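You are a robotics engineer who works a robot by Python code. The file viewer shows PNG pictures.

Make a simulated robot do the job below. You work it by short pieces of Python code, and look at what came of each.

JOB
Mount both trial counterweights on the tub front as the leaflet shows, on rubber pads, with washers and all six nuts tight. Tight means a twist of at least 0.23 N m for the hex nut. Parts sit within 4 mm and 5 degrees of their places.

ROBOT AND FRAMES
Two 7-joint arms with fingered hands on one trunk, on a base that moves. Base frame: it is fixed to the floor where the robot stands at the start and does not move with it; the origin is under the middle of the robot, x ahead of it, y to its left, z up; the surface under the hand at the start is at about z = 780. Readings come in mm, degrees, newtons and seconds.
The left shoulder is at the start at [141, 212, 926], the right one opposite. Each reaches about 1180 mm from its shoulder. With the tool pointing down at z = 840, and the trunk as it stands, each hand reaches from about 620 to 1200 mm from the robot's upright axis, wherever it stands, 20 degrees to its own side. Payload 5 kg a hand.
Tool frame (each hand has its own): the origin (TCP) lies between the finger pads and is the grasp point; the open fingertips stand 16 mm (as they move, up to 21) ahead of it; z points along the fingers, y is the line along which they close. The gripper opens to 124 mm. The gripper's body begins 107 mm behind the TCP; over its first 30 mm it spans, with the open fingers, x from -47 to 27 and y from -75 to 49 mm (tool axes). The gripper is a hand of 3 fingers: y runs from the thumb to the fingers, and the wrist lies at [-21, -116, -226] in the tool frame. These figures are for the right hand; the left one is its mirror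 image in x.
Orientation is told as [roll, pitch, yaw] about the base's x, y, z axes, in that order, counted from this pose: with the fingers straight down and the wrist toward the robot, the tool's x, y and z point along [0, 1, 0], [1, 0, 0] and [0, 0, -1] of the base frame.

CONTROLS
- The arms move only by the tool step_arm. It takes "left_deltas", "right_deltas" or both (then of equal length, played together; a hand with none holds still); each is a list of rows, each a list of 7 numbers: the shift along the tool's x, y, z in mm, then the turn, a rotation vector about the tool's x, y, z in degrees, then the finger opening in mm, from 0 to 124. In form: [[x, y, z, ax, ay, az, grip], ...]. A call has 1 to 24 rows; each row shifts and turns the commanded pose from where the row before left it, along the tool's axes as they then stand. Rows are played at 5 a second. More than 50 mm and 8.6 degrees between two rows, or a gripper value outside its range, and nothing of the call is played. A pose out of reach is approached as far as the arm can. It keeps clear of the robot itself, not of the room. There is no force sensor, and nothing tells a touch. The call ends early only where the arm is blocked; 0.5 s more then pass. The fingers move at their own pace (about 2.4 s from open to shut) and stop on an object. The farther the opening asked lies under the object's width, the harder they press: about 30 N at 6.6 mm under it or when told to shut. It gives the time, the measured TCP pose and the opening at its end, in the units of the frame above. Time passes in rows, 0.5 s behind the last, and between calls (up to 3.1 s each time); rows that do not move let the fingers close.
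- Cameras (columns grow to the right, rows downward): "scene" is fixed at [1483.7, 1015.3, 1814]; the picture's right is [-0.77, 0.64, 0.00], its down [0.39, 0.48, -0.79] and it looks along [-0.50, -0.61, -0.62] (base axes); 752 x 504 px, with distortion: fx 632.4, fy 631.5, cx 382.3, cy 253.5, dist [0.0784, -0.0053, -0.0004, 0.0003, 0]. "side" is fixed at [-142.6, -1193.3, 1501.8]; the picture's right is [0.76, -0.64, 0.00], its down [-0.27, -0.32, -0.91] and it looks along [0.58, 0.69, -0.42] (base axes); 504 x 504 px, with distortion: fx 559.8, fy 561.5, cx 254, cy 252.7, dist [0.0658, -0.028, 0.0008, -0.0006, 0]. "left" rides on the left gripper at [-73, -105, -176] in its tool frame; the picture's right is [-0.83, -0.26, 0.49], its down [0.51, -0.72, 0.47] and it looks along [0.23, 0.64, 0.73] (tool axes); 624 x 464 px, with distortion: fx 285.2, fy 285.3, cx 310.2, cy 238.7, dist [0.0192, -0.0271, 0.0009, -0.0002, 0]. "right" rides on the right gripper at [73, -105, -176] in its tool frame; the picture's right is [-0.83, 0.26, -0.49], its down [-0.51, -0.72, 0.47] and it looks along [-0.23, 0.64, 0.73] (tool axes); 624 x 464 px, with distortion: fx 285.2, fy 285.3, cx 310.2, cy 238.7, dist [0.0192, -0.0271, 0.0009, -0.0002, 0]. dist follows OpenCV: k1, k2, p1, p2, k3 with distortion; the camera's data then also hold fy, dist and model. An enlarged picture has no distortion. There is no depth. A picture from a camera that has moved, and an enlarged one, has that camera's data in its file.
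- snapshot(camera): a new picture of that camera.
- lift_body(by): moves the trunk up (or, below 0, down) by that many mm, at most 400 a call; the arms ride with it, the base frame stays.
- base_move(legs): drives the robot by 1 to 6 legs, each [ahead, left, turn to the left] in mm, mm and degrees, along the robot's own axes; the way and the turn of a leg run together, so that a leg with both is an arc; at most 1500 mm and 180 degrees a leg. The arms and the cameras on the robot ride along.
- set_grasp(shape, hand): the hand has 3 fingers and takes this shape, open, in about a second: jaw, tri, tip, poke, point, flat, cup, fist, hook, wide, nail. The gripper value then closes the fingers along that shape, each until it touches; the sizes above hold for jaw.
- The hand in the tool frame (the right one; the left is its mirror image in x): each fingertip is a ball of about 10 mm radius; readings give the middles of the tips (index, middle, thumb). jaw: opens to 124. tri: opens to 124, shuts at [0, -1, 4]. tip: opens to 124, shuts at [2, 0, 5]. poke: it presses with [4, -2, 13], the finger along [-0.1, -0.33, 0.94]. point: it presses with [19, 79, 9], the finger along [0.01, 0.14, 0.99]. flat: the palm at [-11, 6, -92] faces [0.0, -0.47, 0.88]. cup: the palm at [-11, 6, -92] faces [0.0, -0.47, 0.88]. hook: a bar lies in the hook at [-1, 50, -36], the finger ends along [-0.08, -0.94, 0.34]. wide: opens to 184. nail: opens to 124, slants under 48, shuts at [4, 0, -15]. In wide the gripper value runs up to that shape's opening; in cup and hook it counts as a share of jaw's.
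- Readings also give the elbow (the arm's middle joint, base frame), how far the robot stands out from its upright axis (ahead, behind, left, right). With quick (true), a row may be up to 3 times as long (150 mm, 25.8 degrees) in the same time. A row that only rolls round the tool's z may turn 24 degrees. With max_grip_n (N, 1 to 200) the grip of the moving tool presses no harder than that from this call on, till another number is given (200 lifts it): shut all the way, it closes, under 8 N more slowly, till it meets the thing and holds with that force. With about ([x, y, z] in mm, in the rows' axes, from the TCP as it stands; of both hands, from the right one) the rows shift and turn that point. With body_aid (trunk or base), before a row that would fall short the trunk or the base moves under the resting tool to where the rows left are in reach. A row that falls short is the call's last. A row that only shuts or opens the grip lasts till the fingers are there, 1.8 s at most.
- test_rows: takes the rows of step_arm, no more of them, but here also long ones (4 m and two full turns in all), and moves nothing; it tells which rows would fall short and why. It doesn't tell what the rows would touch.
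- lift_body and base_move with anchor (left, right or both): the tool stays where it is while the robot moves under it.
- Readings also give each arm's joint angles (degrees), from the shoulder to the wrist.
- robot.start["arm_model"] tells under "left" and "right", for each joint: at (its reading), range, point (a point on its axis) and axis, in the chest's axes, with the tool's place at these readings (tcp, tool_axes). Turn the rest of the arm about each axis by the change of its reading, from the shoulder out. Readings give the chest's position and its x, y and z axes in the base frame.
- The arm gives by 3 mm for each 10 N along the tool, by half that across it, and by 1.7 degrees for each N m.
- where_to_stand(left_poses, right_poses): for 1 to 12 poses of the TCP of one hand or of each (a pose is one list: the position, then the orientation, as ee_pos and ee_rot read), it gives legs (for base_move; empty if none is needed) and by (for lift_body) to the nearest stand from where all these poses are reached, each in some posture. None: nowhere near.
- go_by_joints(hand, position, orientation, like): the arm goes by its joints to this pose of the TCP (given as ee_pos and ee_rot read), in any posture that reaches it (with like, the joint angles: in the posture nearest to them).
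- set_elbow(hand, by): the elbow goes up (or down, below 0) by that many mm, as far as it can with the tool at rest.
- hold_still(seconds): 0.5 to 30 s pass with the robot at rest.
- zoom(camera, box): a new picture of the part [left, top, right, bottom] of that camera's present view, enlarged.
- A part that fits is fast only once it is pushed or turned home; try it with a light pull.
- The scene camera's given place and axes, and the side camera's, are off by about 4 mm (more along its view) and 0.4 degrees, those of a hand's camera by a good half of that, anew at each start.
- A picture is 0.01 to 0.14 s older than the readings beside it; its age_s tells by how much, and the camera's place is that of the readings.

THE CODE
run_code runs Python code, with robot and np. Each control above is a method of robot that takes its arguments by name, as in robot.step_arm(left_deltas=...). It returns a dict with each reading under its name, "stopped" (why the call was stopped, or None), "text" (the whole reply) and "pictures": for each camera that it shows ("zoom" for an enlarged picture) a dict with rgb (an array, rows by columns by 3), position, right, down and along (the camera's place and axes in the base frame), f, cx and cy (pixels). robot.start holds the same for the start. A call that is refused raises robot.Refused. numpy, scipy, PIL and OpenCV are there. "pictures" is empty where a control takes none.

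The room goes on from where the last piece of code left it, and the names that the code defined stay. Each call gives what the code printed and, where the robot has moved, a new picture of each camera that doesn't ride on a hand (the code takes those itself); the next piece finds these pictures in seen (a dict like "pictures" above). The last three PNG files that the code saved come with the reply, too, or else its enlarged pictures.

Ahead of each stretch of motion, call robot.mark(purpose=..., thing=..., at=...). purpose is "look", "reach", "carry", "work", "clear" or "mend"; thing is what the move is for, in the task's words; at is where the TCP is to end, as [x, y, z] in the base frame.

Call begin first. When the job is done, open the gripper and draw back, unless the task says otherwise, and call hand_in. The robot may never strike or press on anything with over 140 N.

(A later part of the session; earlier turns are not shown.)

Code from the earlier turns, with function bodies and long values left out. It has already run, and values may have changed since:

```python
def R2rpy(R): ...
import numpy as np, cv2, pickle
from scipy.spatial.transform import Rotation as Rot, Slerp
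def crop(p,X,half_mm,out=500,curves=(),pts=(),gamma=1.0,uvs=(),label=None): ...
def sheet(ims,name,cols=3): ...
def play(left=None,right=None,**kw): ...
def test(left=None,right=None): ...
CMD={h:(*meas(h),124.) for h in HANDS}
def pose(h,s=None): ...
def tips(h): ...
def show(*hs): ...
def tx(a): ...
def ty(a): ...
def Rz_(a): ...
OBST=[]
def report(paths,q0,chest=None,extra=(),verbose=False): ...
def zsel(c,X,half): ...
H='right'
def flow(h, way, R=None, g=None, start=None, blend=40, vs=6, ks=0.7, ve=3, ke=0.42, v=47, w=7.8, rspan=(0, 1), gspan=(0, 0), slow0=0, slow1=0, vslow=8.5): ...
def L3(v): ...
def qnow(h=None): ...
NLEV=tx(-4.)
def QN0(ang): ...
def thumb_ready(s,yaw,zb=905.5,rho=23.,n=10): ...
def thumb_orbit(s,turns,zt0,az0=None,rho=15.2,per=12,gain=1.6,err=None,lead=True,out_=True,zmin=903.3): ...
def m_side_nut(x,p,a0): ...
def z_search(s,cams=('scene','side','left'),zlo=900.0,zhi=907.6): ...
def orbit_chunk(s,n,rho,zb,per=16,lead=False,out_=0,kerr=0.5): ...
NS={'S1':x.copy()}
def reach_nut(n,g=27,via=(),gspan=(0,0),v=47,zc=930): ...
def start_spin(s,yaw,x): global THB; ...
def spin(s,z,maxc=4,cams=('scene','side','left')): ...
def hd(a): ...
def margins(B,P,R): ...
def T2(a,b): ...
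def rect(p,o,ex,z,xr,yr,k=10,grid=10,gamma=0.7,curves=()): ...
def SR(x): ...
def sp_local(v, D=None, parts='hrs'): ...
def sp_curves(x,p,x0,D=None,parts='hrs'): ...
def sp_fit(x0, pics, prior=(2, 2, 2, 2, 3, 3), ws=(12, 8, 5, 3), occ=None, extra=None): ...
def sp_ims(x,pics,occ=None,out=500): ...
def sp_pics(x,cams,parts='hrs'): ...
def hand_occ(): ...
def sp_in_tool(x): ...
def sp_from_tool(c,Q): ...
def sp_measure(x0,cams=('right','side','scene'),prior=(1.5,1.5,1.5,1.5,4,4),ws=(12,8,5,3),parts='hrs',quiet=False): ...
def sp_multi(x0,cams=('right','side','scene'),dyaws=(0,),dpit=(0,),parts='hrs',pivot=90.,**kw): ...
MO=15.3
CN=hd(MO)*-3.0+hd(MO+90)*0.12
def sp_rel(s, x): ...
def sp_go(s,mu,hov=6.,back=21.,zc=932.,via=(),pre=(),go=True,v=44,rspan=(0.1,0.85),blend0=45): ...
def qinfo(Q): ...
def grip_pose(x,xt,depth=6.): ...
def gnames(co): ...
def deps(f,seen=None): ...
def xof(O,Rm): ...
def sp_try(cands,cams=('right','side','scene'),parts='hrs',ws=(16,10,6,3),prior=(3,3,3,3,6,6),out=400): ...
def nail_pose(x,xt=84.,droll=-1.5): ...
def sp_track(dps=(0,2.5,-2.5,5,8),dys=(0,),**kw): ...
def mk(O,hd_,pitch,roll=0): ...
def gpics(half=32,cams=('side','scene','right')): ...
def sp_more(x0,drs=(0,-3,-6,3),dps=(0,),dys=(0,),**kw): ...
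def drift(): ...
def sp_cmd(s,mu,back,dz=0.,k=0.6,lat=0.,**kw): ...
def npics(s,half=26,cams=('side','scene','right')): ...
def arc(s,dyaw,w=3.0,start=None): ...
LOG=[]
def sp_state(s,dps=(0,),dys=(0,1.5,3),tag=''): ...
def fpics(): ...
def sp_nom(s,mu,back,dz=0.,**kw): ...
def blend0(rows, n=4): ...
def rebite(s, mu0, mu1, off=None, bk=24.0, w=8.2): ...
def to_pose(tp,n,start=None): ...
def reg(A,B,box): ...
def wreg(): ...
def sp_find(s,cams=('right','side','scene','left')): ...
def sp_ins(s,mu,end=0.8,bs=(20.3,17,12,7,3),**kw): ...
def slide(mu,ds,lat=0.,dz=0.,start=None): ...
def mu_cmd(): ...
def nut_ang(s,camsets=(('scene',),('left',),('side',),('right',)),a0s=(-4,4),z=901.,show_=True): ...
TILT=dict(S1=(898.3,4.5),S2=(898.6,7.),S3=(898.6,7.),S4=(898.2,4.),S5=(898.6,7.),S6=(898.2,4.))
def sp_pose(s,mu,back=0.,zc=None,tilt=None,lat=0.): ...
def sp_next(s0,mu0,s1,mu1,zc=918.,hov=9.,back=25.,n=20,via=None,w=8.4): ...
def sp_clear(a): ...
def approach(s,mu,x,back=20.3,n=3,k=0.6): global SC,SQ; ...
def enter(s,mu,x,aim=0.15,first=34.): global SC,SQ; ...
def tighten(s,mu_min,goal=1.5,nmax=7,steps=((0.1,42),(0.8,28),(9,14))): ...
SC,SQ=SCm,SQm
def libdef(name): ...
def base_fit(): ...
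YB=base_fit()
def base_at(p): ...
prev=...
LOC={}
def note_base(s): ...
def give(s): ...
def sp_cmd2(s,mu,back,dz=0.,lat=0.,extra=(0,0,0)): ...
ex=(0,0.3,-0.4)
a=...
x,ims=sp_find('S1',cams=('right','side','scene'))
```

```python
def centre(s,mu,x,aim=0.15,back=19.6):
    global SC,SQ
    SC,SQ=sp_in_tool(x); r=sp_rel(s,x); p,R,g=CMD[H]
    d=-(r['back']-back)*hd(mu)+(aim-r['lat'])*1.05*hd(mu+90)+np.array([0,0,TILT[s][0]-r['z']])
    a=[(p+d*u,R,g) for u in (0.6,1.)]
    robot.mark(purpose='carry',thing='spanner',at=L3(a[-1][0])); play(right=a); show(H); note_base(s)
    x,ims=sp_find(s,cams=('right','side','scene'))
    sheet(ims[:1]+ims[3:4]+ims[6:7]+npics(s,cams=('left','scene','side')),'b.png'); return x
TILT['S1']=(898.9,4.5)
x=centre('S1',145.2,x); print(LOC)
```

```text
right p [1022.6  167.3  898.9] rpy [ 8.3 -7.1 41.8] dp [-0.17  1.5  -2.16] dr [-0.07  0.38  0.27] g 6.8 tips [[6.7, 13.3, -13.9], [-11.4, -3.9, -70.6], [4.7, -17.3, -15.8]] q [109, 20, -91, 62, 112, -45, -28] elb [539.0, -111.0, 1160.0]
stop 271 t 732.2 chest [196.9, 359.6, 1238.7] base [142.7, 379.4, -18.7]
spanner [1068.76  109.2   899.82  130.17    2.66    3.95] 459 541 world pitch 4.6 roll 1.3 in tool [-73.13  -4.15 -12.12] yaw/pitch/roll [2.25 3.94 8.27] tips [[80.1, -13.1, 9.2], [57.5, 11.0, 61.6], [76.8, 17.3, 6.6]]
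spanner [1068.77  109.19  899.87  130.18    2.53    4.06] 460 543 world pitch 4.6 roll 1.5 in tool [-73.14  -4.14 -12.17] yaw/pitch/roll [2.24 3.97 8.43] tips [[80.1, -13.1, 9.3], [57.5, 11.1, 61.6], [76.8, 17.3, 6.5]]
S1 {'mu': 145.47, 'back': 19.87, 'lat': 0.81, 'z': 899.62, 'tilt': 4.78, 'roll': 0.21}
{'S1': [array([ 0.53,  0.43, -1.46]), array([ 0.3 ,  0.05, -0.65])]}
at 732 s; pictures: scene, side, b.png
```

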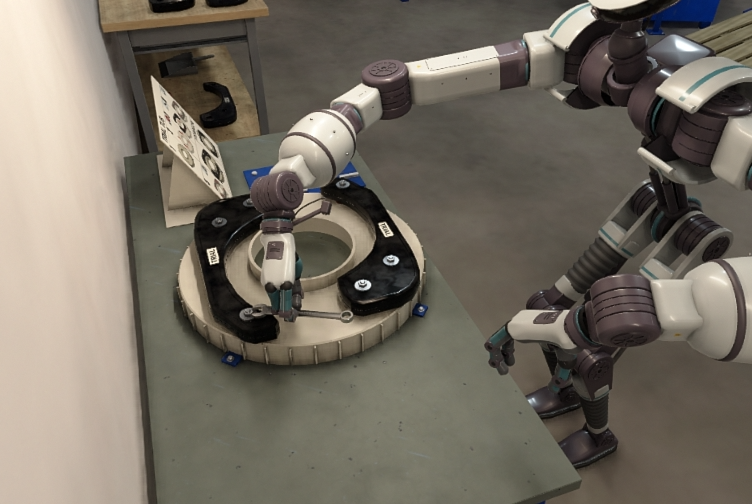

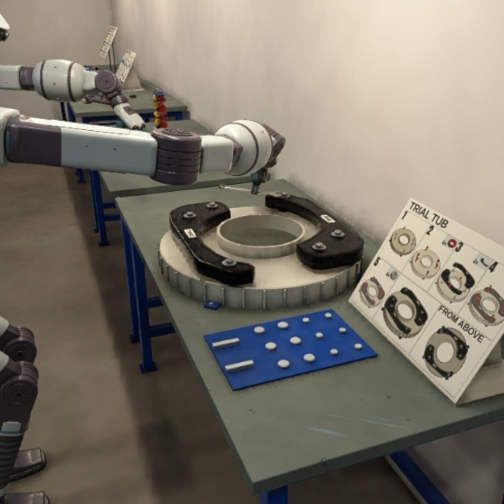

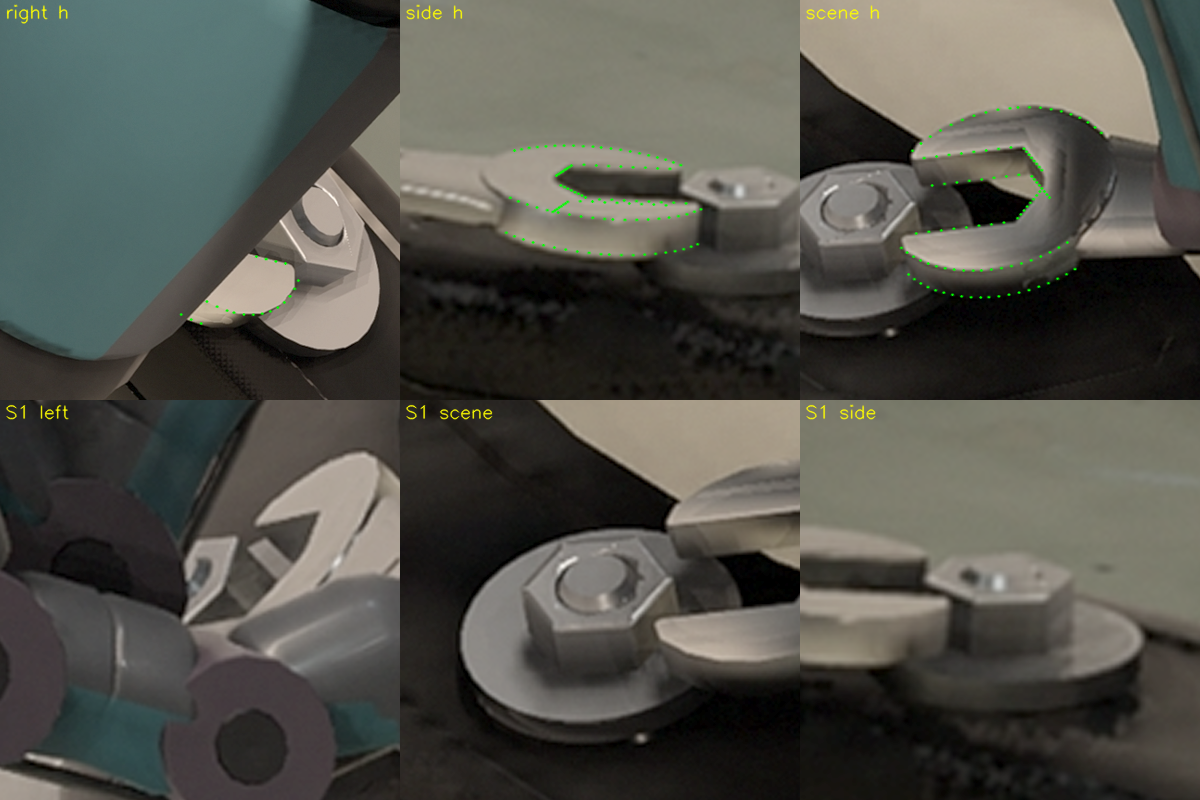

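```python
x,ok=enter('S1',145.2,x,aim=0.25,first=44.); print(ok)
```

```text
spanner [1075.22  105.71  899.46  130.17    2.51    4.09] 445 538 world pitch 4.6 roll 1.5 in tool [-73.24  -3.58 -11.59] yaw/pitch/roll [2.29 4.07 8.43] tips [[80.2, -12.4, 9.9], [57.4, 11.8, 62.2], [76.8, 18.0, 7.2]]
S1 in1 {'mu': 145.46, 'back': 12.6, 'lat': 0.03, 'z': 899.21, 'tilt': 4.79, 'roll': 0.25} mu cmd 145.23 lag 0.23 drift tool [0.68 0.34 1.67] rot [ 0.4   0.33 -0.23] tips [[6.7, 13.3, -13.9], [4.7, -17.3, -15.8]] g 6.8
give [ 0.06 -0.09  0.06] [ 0.44 -0.4   0.73]
spanner [1087.61  101.4   898.51   87.03    4.8     1.43] 305 395 world pitch 4.7 roll 1.7 in tool [-73.73  -2.33 -11.19] yaw/pitch/roll [1.25 3.57 9.09] tips [[80.4, -12.5, 9.8], [58.5, 12.8, 61.9], [77.7, 17.9, 6.7]]
S1 first {'mu': 102.31, 'back': 1.59, 'lat': -0.48, 'z': 898.25, 'tilt': 4.99, 'roll': 0.37} mu cmd 101.16 lag 1.15 drift tool [ 1.39 -0.32  2.61] rot [-0.04  0.08 -0.04] tips [[6.7, 13.3, -13.9], [4.7, -17.3, -15.8]] g 6.8
   give [-0.29 -0.07 -0.04]
True
at 736 s; pictures: scene, side, b.png
```

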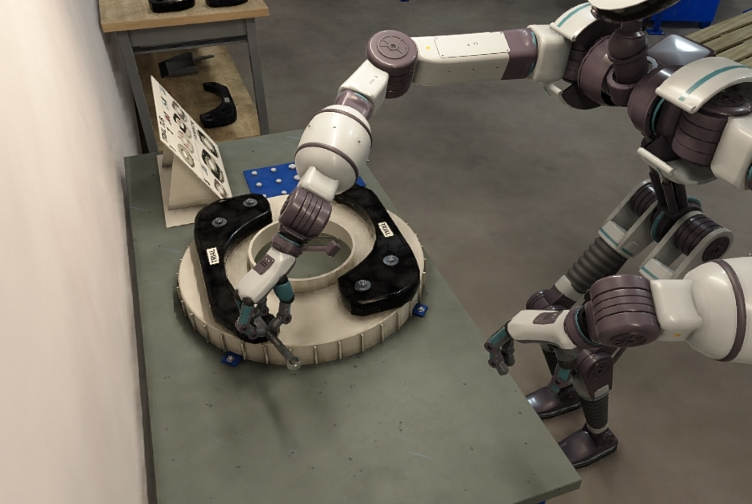

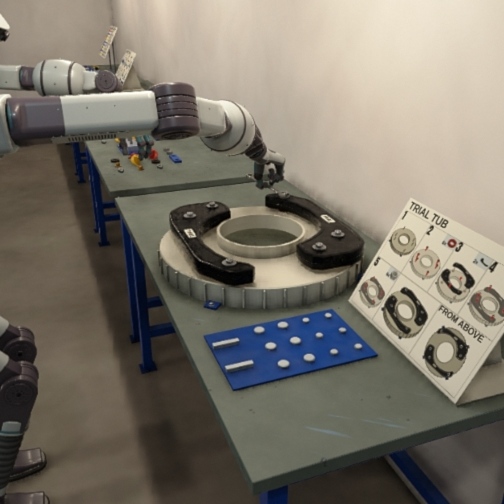

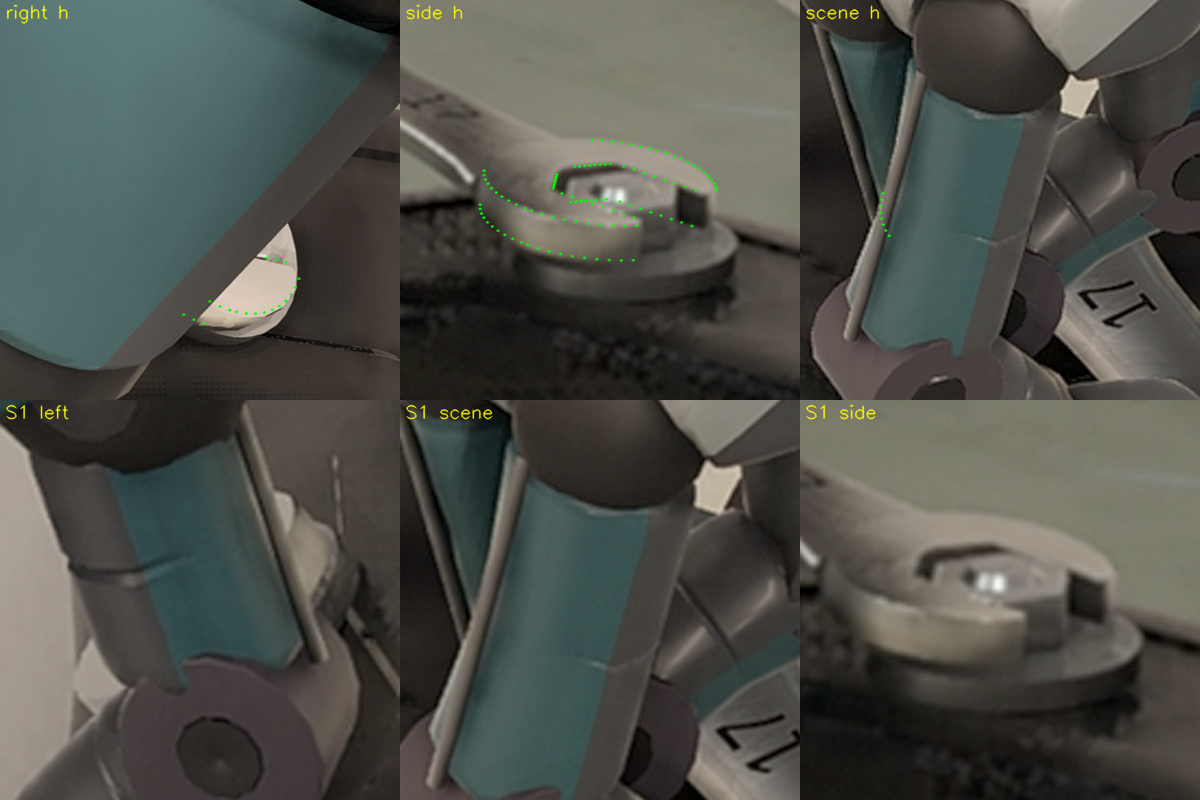

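```python
for d in (55,62,68,75,82):
    a=arc('S1',-d,w=6.3); tt=test(right=a); print(d,round(mu_cmd()-d),report({H:a},{H:qnow()}),tt[:110].replace('\n',' '))
```

```text
55 46  | right margin 14 (j2) room 141 dq 6.4 err 0.0 end [117, -9, -117, 35, 65, -65, 99] every row is in reach right fingertips at the last pose, as now bent (base frame): [[1164.0, 132.0, 915.0], [1
62 39  | right margin 9 (j2) room 141 dq 6.8 err 0.0 end [115, -14, -116, 23, 66, -68, 97] every row is in reach right fingertips at the last pose, as now bent (base frame): [[1167.0, 122.0, 915.0], [1
68 33  | right margin 4 (j2) room 139 dq 19.9 err 5.4 end [110, -18, -96, 11, 47, -71, 95] right hand would fall short: row 12 (row 12: the arm is stretched; short by 4.0 mm and 3.0 degrees; the last p
75 26  | right margin 3 (j2) room 138 dq 14.8 err 15.8 end [110, -19, -95, 9, 45, -74, 99] right hand would fall short: row 11, 12, 13 (row 11: the arm is stretched; short by 3.0 mm and 2.0 degrees; th
82 19  | right margin 3 (j2) room 139 dq 17.2 err 26.2 end [111, -20, -110, 9, 61, -76, 105] right hand would fall short: row 12, 13, 14, 15 (row 12: the arm is stretched; short by 7.0 mm and 5.0 degrees
at 736 s; pictures: scene, side
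```

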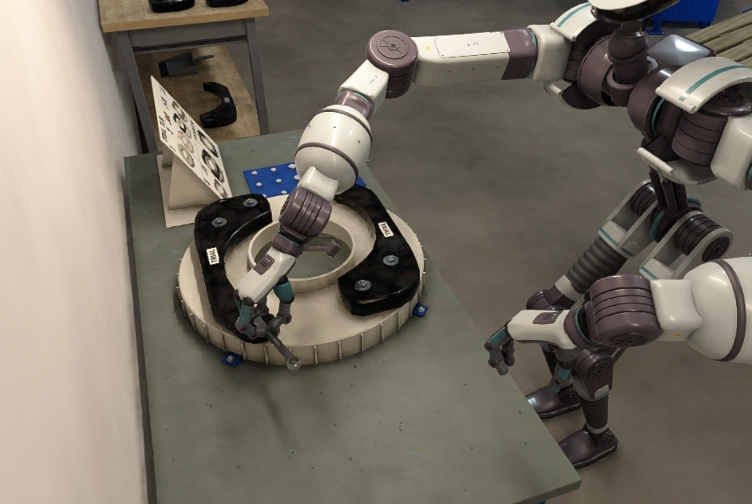

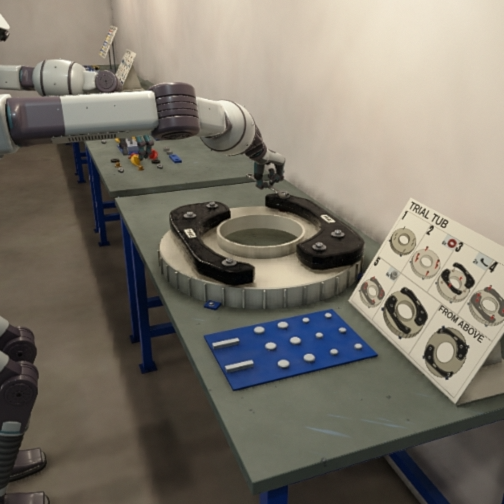

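```python
x=tighten('S1',49,nmax=1,steps=((9,52),)); show(H)
```

```text
spanner [1090.73  100.44  898.36   35.29    3.31   -2.62] 164 228 world pitch 4.0 roll 1.2 in tool [-74.26   0.37 -10.45] yaw/pitch/roll [0.71 4.16 8.42] tips [[80.6, -1.5, 13.0], [58.3, 14.4, 63.1], [78.2, 14.1, 10.1]]
S1 49 {'mu': 50.59, 'back': 1.55, 'lat': 0.32, 'z': 898.14, 'tilt': 4.22, 'roll': 0.08} mu cmd 49.16 lag 1.43 drift tool [ 1.66 -3.62  1.93] rot [0.17 0.05 0.15] tips [[7.0, 4.7, -17.2], [4.8, -11.1, -16.8]] g 0.0
   give [1.62 0.96 0.34]
right p [1151.6  144.3  898.5] rpy [  8.2  -7.2 -54.6] dp [-0.4   3.86 -2.12] dr [ 0.19  0.06 -0.11] g 0.0 tips [[7.0, 4.7, -17.2], [-11.4, -3.9, -70.6], [4.8, -11.1, -16.8]] q [115, -6, -108, 39, 56, -67, 97] elb [618.0, 80.0, 1195.0]
stop 274 t 738.5 chest [197.7, 361.2, 1238.6] base [142.8, 379.5, -18.7]
at 738 s; pictures: scene, side, b.png
```

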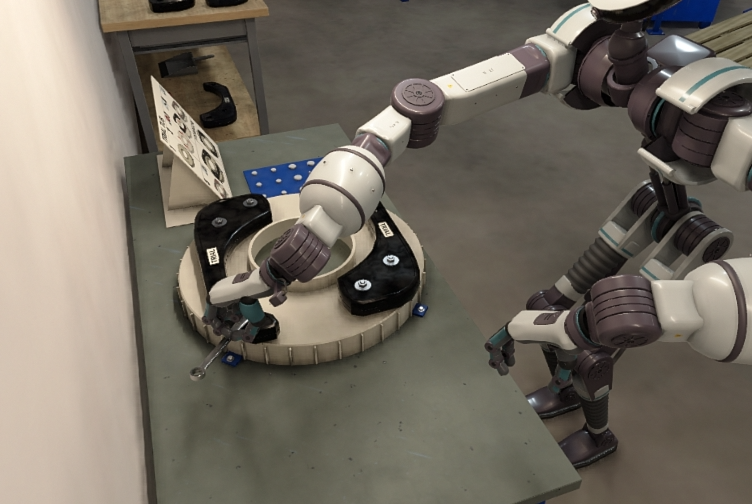

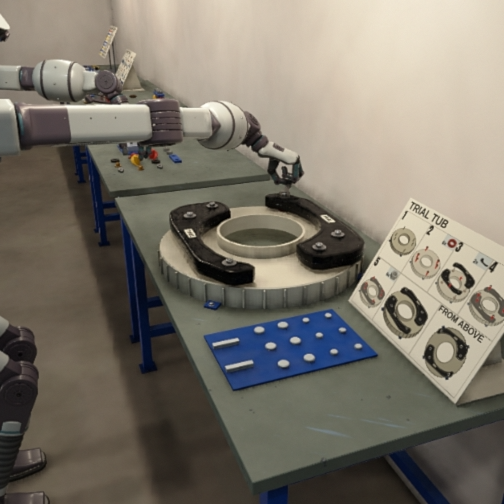

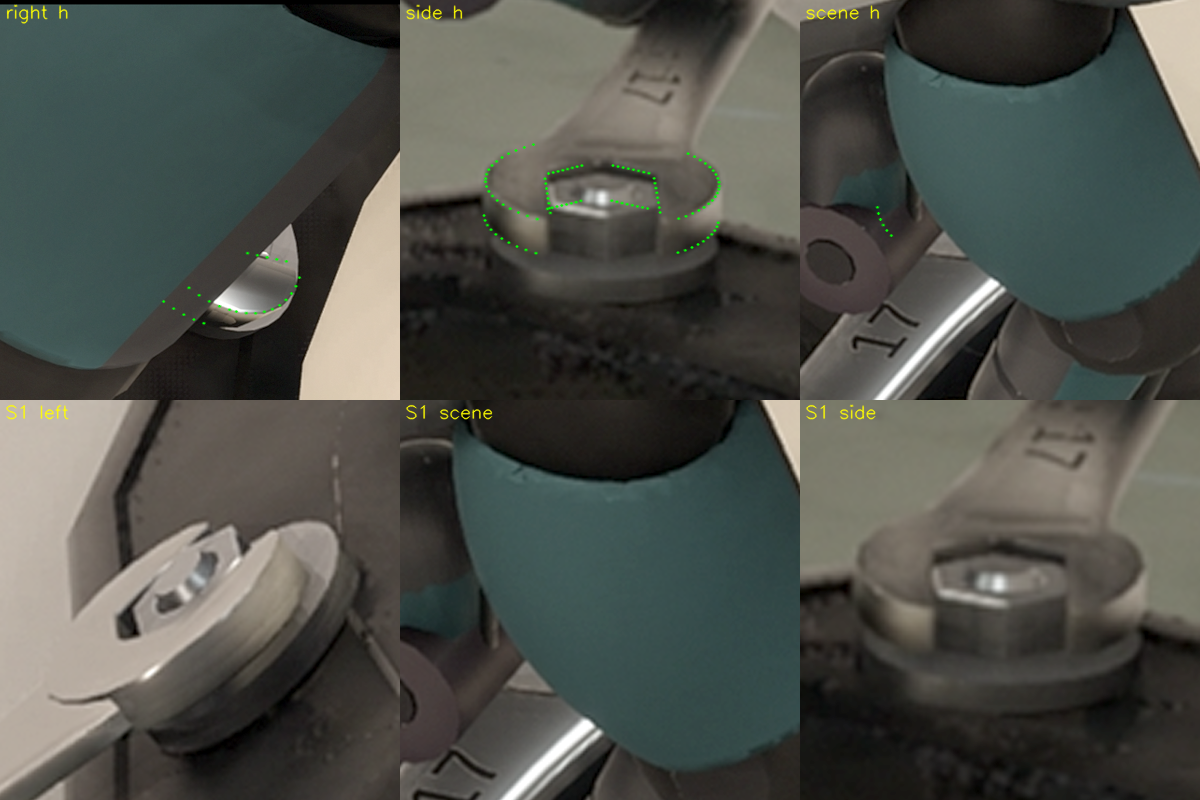

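```python
x0=x.copy()
x,ims=sp_more(x0,drs=(0,-8,8),dps=(0,2.5,5,7.5,10),dys=(0,2,-2,4),ws=(12,8,5,3),cams=('right','side','scene','left'))
x,ims=sp_more(x,drs=(0,-3,3),dps=(0,1,-1),dys=(0,1,-1),ws=(6,4,2.5)); print(sp_rel('S1',x))
sheet(ims,'b.png')
G=pose(H)[0]+pose(H)[1]@np.array([4,0,-12]); o=[]
for c in ('left','scene','side','right'):
    p=zsel(c,G,70); o.append(crop(p,G,55,out=600,gamma=0.7,label=c))
sheet(o,'a.png',cols=2)
```

```text
spanner [1090.28   99.76  898.67   34.48    3.44   -2.97] 291 362 world pitch 4.4 roll 1.2 in tool [-74.98   0.7  -10.83] yaw/pitch/roll [1.56 3.92 8.31] tips [[81.4, -0.0, 12.1], [59.2, 15.4, 62.4], [78.8, 15.4, 9.3]]
spanner [1090.36   99.85  898.62   34.4     3.17   -3.48] 165 225 world pitch 4.7 roll 0.6 in tool [-74.87   0.67 -10.77] yaw/pitch/roll [1.65 3.66 7.79] tips [[81.4, -0.1, 11.8], [59.4, 14.8, 62.3], [78.8, 15.4, 9.1]]
{'mu': np.float64(49.73), 'back': np.float64(0.86), 'lat': np.float64(0.29), 'z': np.float64(898.38), 'tilt': np.float64(4.67), 'roll': np.float64(-0.61)}
at 738 s; pictures: b.png, a.png
```

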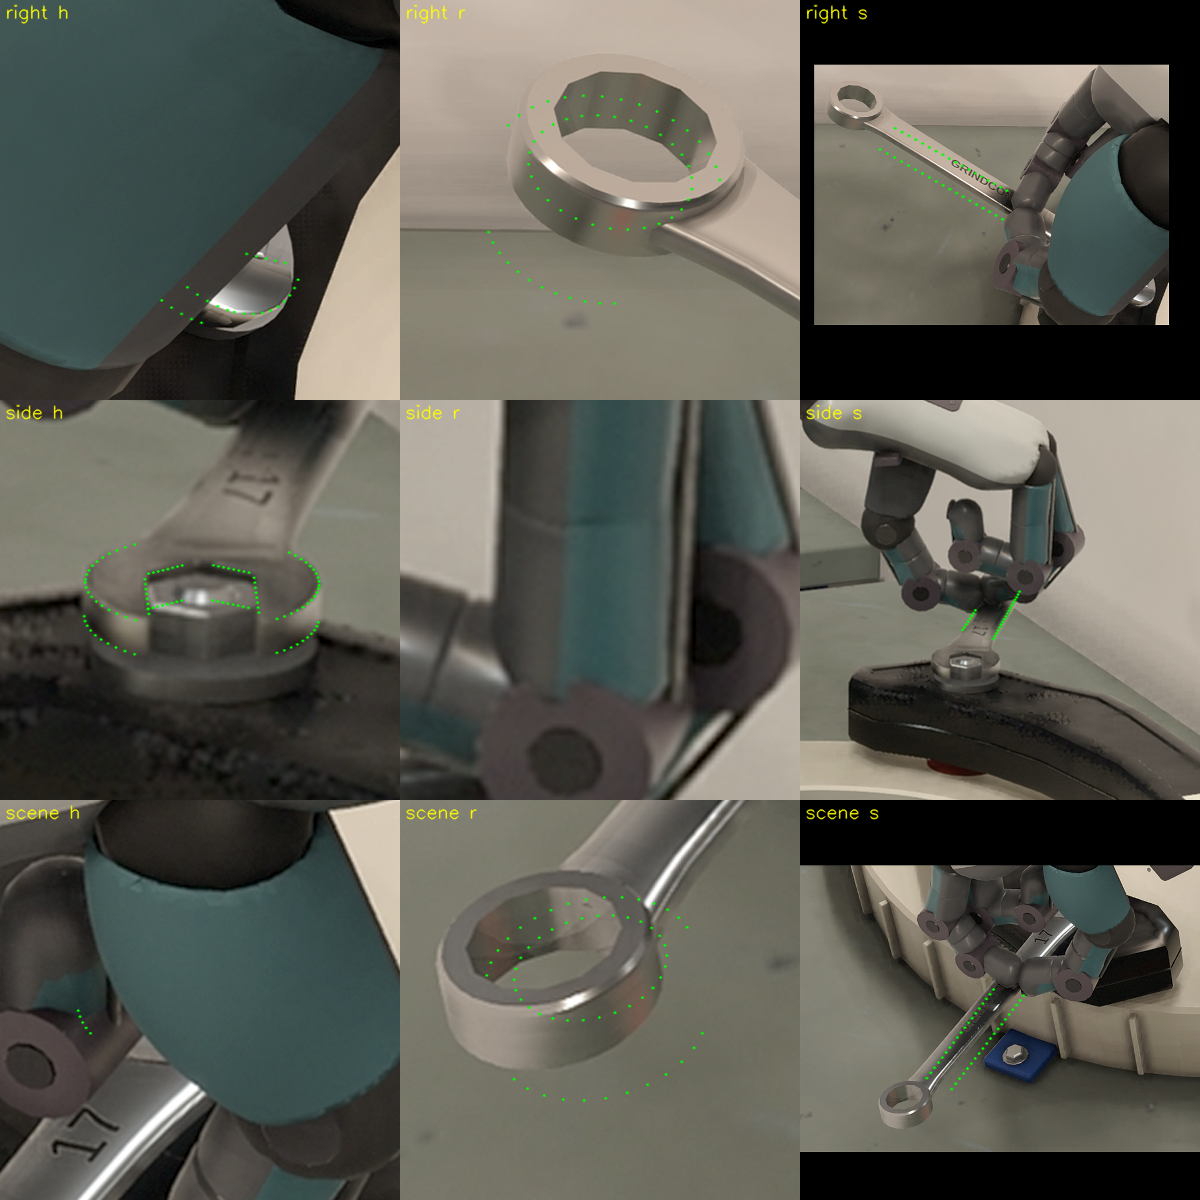

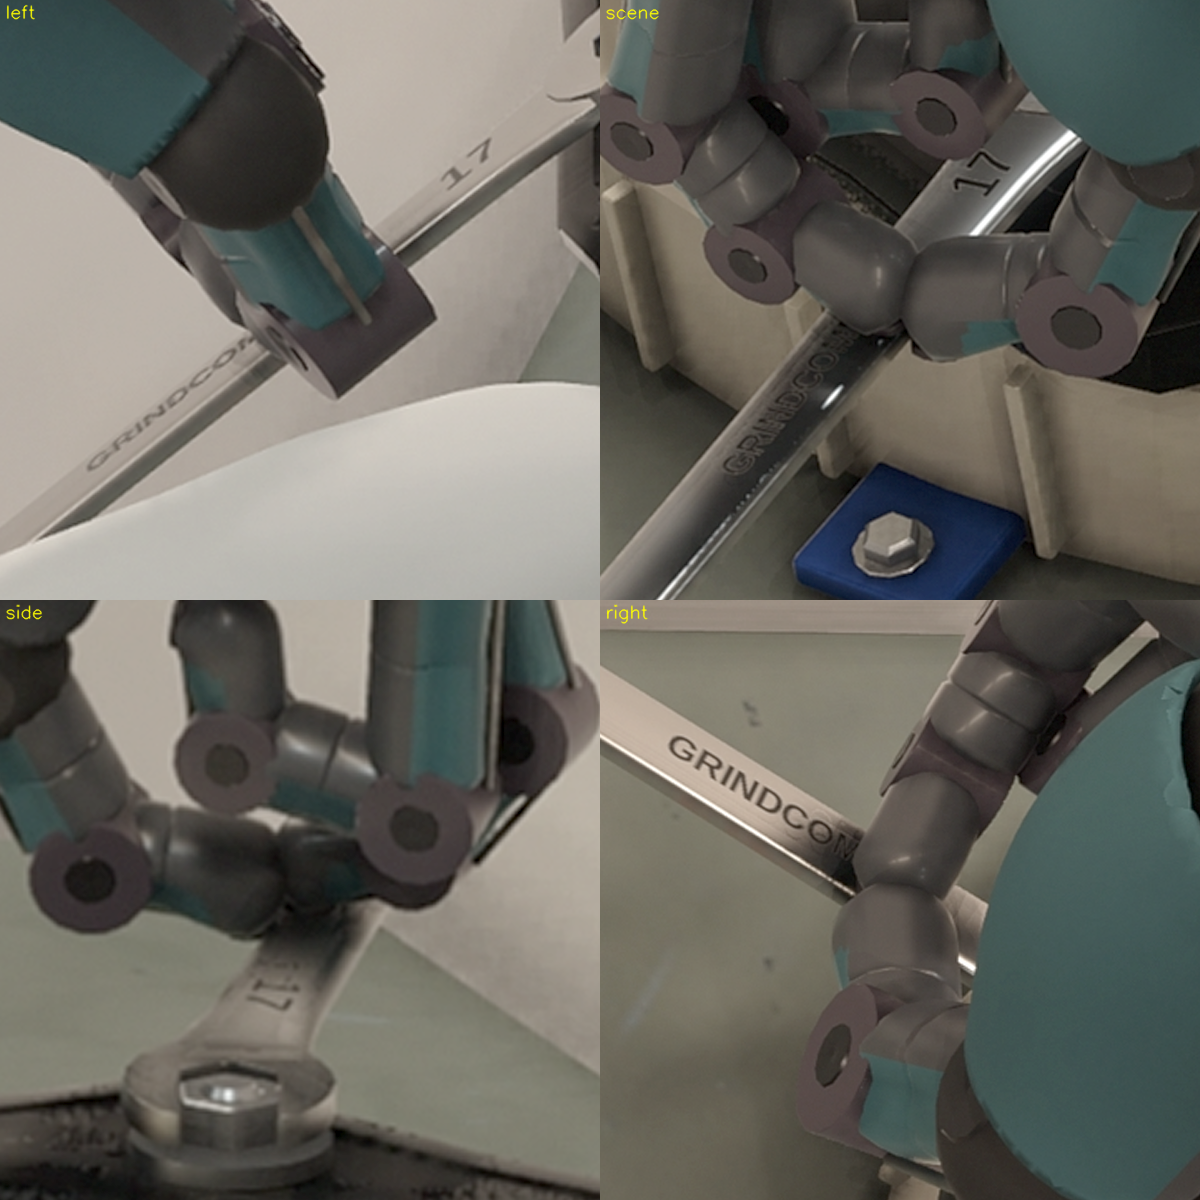

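```python
def piv_cands(s,mus,tilts,rolls,z=898.4,back=0.9):
    c=[]
    for mu in mus:
        for t in tilts:
            for r_ in rolls:
                Rq=Rz_(mu)@ty(-t)@tx(r_)@Rz_(-MO); c.append(xof(np.r_[NS[s][:2],z]+back*hd(mu)-Rq@CN,Rq))
    return c
x,ims=sp_try(piv_cands('S1',(48,46.5,45),(2,3.5,5),(0,4,-4)),ws=(10,6,3))
x,ims=sp_more(x,drs=(0,-3,3),dps=(0,0.5,-0.5),dys=(0,0.5,-0.5),ws=(6,4,2.5)); print(sp_rel('S1',x))
sheet(ims,'b.png'); xh=x.copy()
Rs=SR(x); O_=np.array(x[:3]); print(((tips(H)-O_)@Rs).round(1))
# free-closing path of the nail shape from my earlier readings
print([k for k in ('TMID_N','NLEV','NMID','ITIP','THB') if k in globals()], NLEV if 'NLEV' in globals() else None)
```

```text
spanner [1089.05   98.61  899.13   32.24    4.23   -3.04] 244 320 world pitch 4.8 roll 2.0 in tool [-76.57   0.98 -11.49] yaw/pitch/roll [3.87 3.76 8.91] tips [[83.1, 3.6, 10.8], [60.7, 18.7, 61.1], [79.9, 18.9, 7.8]]
spanner [1088.97   98.63  899.06   32.19    4.39   -2.94] 255 320 world pitch 4.8 roll 2.1 in tool [-76.64   0.9  -11.44] yaw/pitch/roll [3.93 3.77 9.09] tips [[83.1, 3.6, 10.8], [60.7, 18.9, 61.1], [79.9, 19.0, 7.8]]
{'mu': np.float64(47.45), 'back': np.float64(-0.99), 'lat': np.float64(0.65), 'z': np.float64(898.79), 'tilt': np.float64(5.22), 'roll': np.float64(0.8)}
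[[83.1  3.6 10.8]
 [60.7 18.9 61.1]
 [79.9 19.   7.8]]
['TMID_N', 'NLEV', 'NMID', 'ITIP', 'THB'] [[ 1.   -0.    0.  ]
 [ 0.    1.    0.07]
 [-0.   -0.07  1.  ]]
at 738 s; pictures: b.png
```

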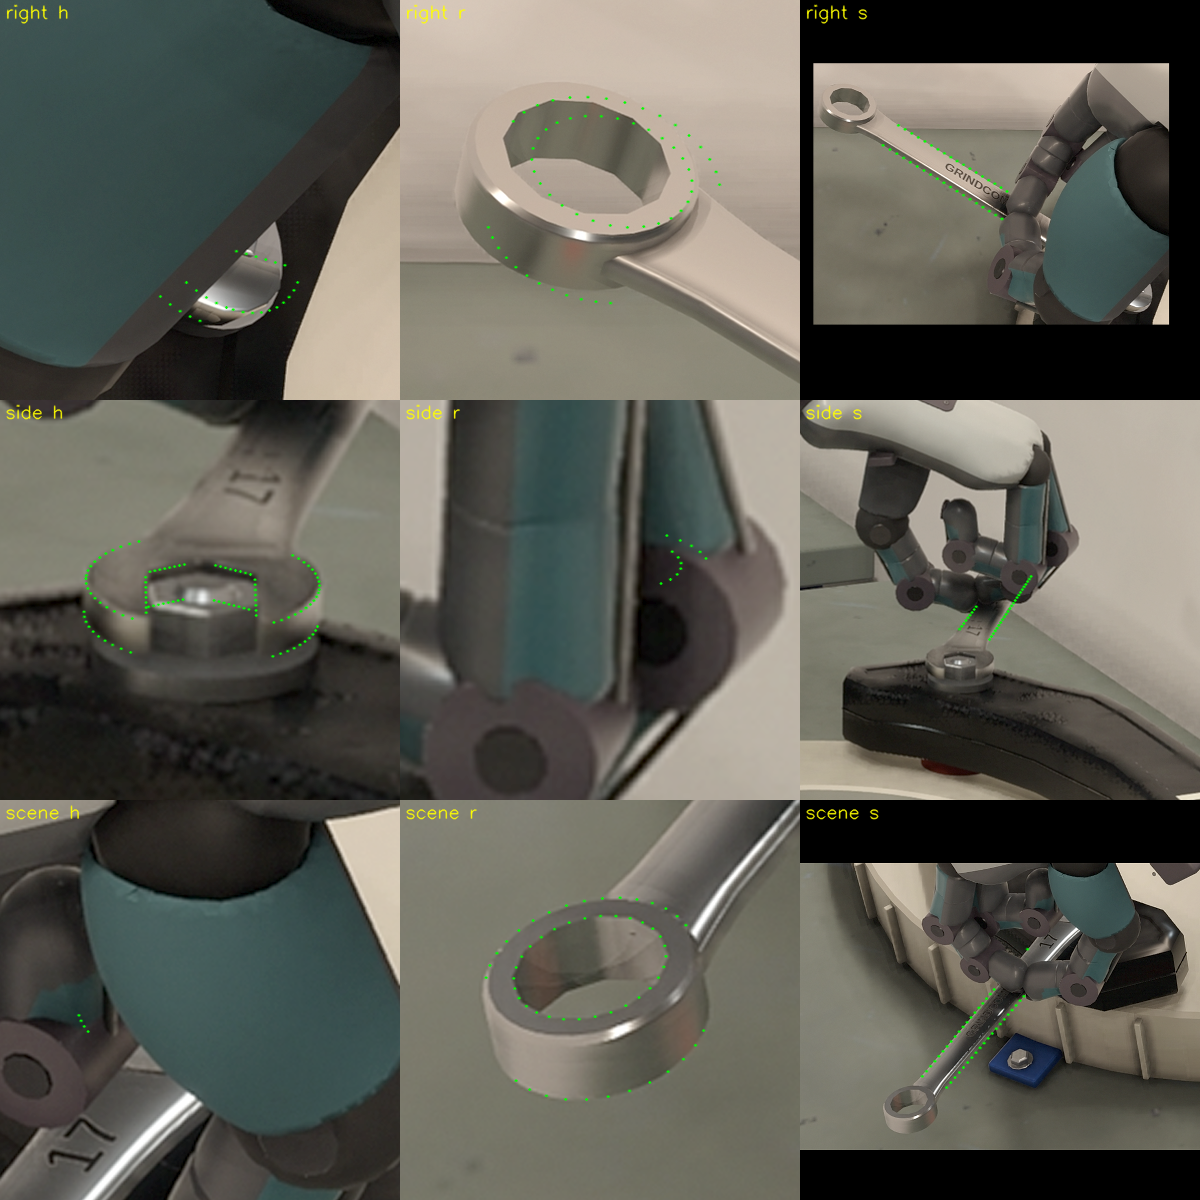

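```python
c=[]
for b in (1.5,3.): c+=piv_cands('S1',(48,47,46),(5,6,7,8),(0,),back=b)
x,ims=sp_try(c,ws=(10,6,3))
x,ims=sp_more(x,drs=(0,-3,3),dps=(0,0.5,-0.5),dys=(0,0.5,-0.5),ws=(6,4,2.5)); print(sp_rel('S1',x))
sheet(ims,'b.png'); xh=x.copy()
```

```text
spanner [1090.77  100.49  898.36   32.72    5.07   -3.85] 237 341 world pitch 6.0 roll 2.2 in tool [-74.2    0.35 -10.44] yaw/pitch/roll [3.56 2.56 9.1 ] tips [[80.9, 2.3, 10.2], [59.7, 17.8, 60.9], [77.8, 17.7, 7.2]]
spanner [1090.77  100.43  898.38   32.71    4.82   -3.96] 254 342 world pitch 5.9 roll 1.9 in tool [-74.23   0.4  -10.47] yaw/pitch/roll [3.55 2.61 8.83] tips [[81.0, 2.3, 10.2], [59.6, 17.6, 61.0], [77.8, 17.7, 7.3]]
{'mu': np.float64(47.99), 'back': np.float64(1.57), 'lat': np.float64(0.49), 'z': np.float64(898.06), 'tilt': np.float64(6.23), 'roll': np.float64(0.28)}
at 738 s; pictures: b.png
```

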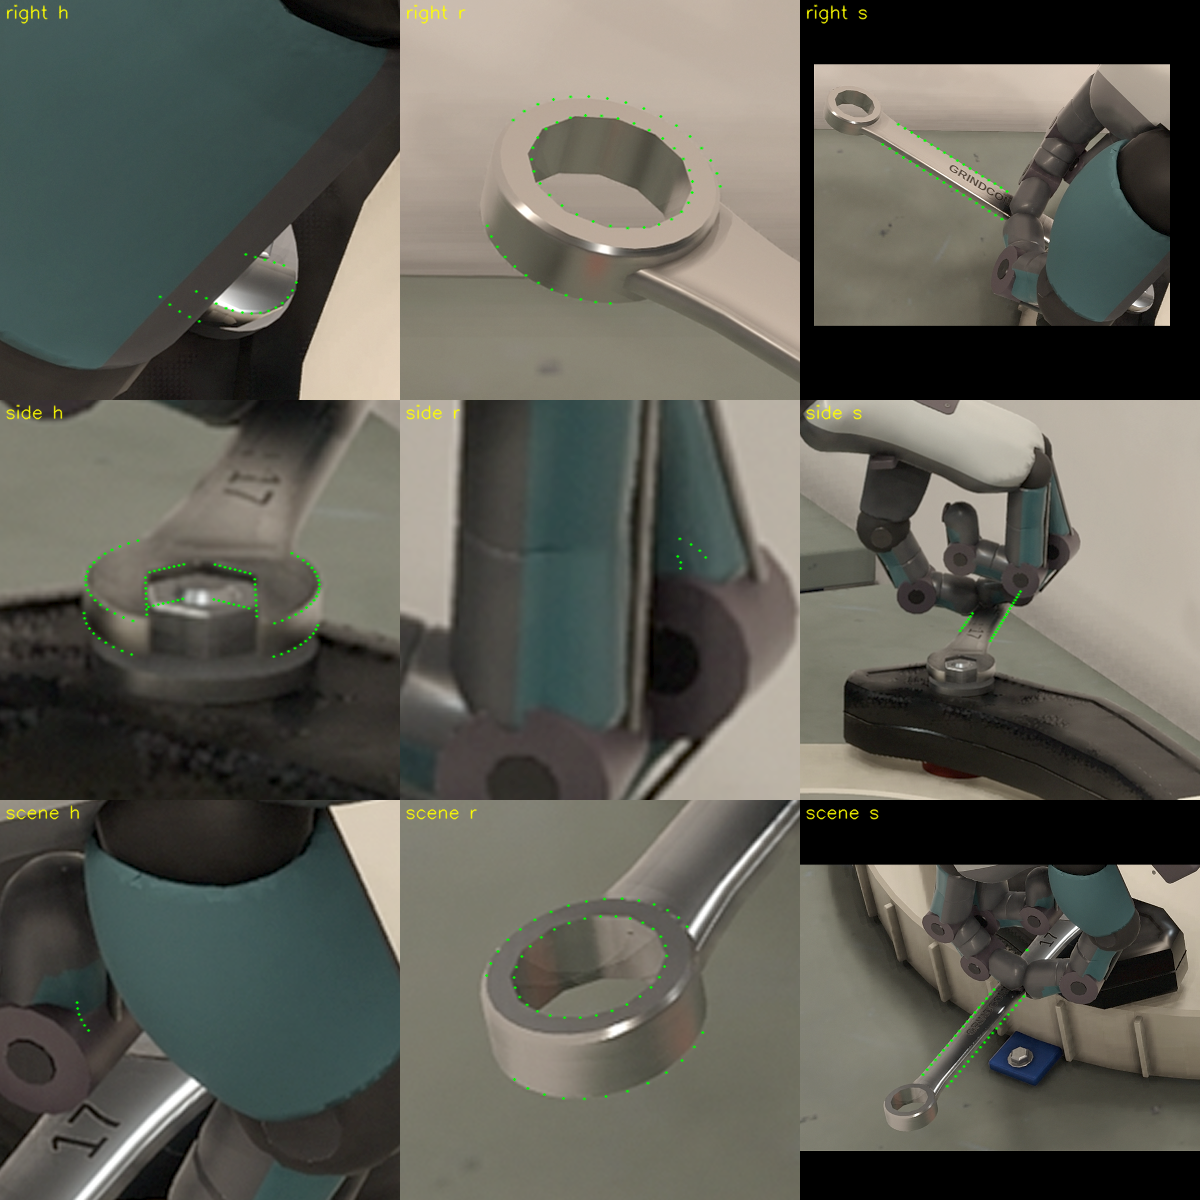

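```python
for n in ('flow','path','sim','balls','gap','room_gap','qnow','test','show'): 
    try: libdef(n)
    except Exception as e: print(n,e)
print(CMD['left'][0],R2rpy(CMD['left'][1]),CMD['left'][2]); show('left')
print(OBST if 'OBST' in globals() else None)
```

```text
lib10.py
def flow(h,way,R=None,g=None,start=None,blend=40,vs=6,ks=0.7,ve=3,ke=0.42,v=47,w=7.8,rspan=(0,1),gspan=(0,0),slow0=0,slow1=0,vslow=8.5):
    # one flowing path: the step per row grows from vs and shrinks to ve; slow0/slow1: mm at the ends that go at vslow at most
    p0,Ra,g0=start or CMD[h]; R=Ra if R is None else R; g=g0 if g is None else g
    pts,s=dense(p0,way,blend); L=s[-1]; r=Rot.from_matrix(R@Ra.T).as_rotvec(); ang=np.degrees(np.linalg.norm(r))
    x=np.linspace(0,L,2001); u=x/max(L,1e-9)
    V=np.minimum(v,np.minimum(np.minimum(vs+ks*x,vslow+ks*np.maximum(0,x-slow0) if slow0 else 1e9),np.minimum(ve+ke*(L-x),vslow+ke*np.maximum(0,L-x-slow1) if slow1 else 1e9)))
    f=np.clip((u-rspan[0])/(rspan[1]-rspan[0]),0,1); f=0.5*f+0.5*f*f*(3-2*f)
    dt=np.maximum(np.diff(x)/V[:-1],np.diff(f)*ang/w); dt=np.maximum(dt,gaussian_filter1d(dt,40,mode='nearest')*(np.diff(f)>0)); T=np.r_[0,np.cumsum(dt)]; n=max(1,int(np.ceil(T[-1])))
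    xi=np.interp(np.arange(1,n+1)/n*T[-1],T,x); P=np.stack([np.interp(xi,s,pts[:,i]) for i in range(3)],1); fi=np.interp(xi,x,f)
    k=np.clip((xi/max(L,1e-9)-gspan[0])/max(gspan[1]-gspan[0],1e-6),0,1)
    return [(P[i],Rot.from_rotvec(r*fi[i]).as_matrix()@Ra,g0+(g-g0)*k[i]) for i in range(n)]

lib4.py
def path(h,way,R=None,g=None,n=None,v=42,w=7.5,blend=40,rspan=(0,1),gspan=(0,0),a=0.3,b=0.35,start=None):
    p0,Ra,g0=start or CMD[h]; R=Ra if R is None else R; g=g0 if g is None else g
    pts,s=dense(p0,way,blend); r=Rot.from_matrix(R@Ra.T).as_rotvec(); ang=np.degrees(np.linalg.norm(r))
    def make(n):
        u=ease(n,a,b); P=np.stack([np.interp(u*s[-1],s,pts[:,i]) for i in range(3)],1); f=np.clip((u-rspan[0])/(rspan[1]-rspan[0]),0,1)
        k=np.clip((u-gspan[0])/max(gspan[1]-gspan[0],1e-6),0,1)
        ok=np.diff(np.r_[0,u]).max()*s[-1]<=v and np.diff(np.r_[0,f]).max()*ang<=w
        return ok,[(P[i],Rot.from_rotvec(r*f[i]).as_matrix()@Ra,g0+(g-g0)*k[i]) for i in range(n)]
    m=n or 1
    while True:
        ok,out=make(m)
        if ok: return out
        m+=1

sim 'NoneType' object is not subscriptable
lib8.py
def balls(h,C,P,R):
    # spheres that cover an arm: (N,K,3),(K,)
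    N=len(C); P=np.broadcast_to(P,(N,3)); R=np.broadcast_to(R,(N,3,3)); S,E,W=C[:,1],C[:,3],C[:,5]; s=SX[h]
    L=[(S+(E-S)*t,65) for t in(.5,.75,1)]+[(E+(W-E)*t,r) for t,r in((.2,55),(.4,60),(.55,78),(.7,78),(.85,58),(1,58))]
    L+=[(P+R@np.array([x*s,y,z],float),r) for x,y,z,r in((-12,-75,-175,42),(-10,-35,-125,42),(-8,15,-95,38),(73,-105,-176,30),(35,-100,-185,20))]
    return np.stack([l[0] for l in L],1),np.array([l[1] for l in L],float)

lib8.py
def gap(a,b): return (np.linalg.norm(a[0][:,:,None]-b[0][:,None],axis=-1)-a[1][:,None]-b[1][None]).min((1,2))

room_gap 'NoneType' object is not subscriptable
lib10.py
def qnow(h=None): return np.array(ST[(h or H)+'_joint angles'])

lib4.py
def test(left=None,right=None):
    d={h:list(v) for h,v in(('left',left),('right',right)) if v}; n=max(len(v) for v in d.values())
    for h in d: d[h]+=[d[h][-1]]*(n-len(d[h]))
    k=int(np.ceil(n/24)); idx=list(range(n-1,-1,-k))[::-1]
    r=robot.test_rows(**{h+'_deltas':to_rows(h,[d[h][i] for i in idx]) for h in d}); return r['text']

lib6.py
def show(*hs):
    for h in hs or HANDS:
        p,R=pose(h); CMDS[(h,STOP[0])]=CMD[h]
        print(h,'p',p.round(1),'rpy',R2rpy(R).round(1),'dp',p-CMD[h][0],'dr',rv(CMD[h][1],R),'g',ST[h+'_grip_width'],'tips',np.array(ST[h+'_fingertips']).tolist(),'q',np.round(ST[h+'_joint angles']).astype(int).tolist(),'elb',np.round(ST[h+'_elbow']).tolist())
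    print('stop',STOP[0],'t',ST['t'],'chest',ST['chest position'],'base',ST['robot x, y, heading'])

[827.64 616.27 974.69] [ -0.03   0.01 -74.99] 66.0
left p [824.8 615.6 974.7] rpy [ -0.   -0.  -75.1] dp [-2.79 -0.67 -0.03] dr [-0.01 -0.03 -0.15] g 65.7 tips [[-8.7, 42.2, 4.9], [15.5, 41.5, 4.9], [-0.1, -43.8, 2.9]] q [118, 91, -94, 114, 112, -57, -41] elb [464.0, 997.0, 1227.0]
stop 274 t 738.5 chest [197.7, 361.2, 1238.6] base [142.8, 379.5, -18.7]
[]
at 738 s; pictures: none, as the robot has not moved
```

```python
Rs=SR(xh); O_=np.array(xh[:3]); RING=O_+Rs@np.array([187.7,0,0]); print(RING.round(1),Rs[:,2].round(3))
def lpose(phi,elev=0.,off=(0,0,4.5),P=None):
    z=np.r_[np.cos(np.radians(elev))*hd(phi)[:2],np.sin(np.radians(elev))]; n=Rs[:,2]
    z0=hd(phi)-n*(hd(phi)@n); z0/=np.linalg.norm(z0); xx=np.cross(-n,z0)
    Rl=np.c_[xx,-n,z0]@tx(elev)
    return (RING if P is None else P)-Rl@np.array(off),Rl
Pr,Rr=pose(H); qr=qnow()
for phi in (-35,-50,-65,-80):
    for elev in (15,0,-15,-30):
        p,Rl=lpose(phi,elev)
        a=flow('left',[p-Rl[:,2]*70,p],Rl,40,rspan=(0,0.75),blend=60)
        print(phi,elev,'zdir',Rl[:,2].round(2),len(a),report({'left':a,'right':[CMD[H]]*len(a)},{'left':qnow('left'),'right':qr}).replace('| right','|| r')[:200])
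```

```text
[1248.   201.   917.8] [-0.07 -0.08  0.99]
-35 15 zdir [ 0.77 -0.58  0.27] 30  | left margin 27 (j4) room 67 dq 7.5 err 0.0 end [109, 30, -109, 63, -3, -18, -82] || r margin 17 (j2) room 142 dq 0.3 err 0.0 end [115, -5, -108, 39, 56, -67, 97] | gap 53
-35 0 zdir [ 0.82 -0.57  0.01] 30  | left margin 30 (j3) room 101 dq 7.5 err 0.0 end [117, 28, -116, 63, 50, -22, -125] || r margin 17 (j2) room 142 dq 0.3 err 0.0 end [115, -5, -108, 39, 56, -67, 97] | gap -5
-35 -15 zdir [ 0.81 -0.53 -0.25] 29  | left margin 15 (j7) room 142 dq 8.3 err 0.0 end [114, 26, -103, 57, 74, -41, -156] || r margin 17 (j2) room 142 dq 0.3 err 0.0 end [115, -5, -108, 39, 56, -67, 97] | gap -46
-35 -30 zdir [ 0.74 -0.46 -0.49] 29  | left margin 3 (j7) room 184 dq 9.4 err 16.8 end [114, 19, -97, 43, 83, -60, -169] || r margin 17 (j2) room 142 dq 0.3 err 0.0 end [115, -5, -108, 39, 56, -67, 97] | gap -53
-50 15 zdir [ 0.6  -0.76  0.24] 31  | left margin 27 (j4) room 122 dq 7.7 err 0.0 end [108, 32, -106, 57, 5, 3, -99] || r margin 17 (j2) room 142 dq 0.3 err 0.0 end [115, -5, -108, 39, 56, -67, 97] | gap 63
-50 0 zdir [ 0.64 -0.76 -0.02] 31  | left margin 0 (j7) room 135 dq 67.3 err 446.9 end [116, 31, -115, 61, 87, -15, -172] || r margin 17 (j2) room 142 dq 0.3 err 0.0 end [115, -5, -108, 39, 56, -67, 97] | gap 11
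-50 -15 zdir [ 0.64 -0.72 -0.28] 31  | left margin 2 (j7) room 150 dq 27.4 err 173.6 end [121, 27, -118, 60, 90, -31, -169] || r margin 17 (j2) room 142 dq 0.3 err 0.0 end [115, -5, -108, 39, 56, -67, 97] | gap -26
-50 -30 zdir [ 0.59 -0.62 -0.51] 30  | left margin -74 (j3) room 183 dq 324.3 err 934.3 end [-65, 177, 222, -7, -36, -61, 147] || r margin 17 (j2) room 142 dq 0.3 err 0.0 end [115, -5, -108, 39, 56, -67, 97] | gap -42
-65 15 zdir [ 0.39 -0.89  0.21] 32  | left margin 3 (j3) room 130 dq 10.4 err 0.0 end [118, 22, -144, 43, 51, 33, -120] || r margin 17 (j2) room 142 dq 0.3 err 0.0 end [115, -5, -108, 39, 56, -67, 97] | gap 81
-65 0 zdir [ 0.43 -0.9  -0.05] 32  | left margin 0 (j3) room 194 dq 66.5 err 699.7 end [124, 21, -146, 45, 20, 28, -89] || r margin 17 (j2) room 142 dq 0.3 err 0.0 end [115, -5, -108, 39, 56, -67, 97] | gap 33
-65 -15 zdir [ 0.43 -0.85 -0.3 ] 32  | left margin -2 (j2) room 147 dq 154.0 err 91.6 end [-61, 146, 66, 70, 78, -28, -169] || r margin 17 (j2) room 142 dq 0.3 err 0.0 end [115, -5, -108, 39, 56, -67, 97] | gap 0
-65 -30 zdir [ 0.4  -0.74 -0.54] 32  | left margin -74 (j7) room 187 dq 140.9 err 1091.1 end [112, 22, -91, 43, 89, -61, -203] || r margin 17 (j2) room 142 dq 0.3 err 0.0 end [115, -5, -108, 39, 56, -67, 97] | gap -28
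-80 15 zdir [ 0.16 -0.97  0.19] 32  | left margin 3 (j5) room 138 dq 14.3 err 7.8 end [103, 15, -91, 9, 161, -60, 81] || r margin 17 (j2) room 142 dq 0.3 err 0.0 end [115, -5, -108, 39, 56, -67, 97] | gap 97
-80 0 zdir [ 0.18 -0.98 -0.07] 32  | left margin 7 (j4) room 200 dq 11.7 err 1.0 end [108, 14, -104, 10, 155, -60, 93] || r margin 17 (j2) room 142 dq 0.3 err 0.0 end [115, -5, -108, 39, 56, -67, 97] | gap 64
-80 -15 zdir [ 0.19 -0.93 -0.33] 32  | left margin 7 (j4) room 187 dq 11.8 err 1.9 end [111, 11, -102, 9, 134, -64, 105] || r margin 17 (j2) room 142 dq 0.3 err 0.0 end [115, -5, -108, 39, 56, -67, 97] | gap 31
-80 -30 zdir [ 0.19 -0.81 -0.56] 32  | left margin 7 (j4) room 176 dq 15.2 err 10.3 end [113, 8, -93, 9, 108, -70, 116] || r margin 17 (j2) room 142 dq 0.3 err 0.0 end [115, -5, -108, 39, 56, -67, 97] | gap 2
at 738 s; pictures: none, as the robot has not moved
```

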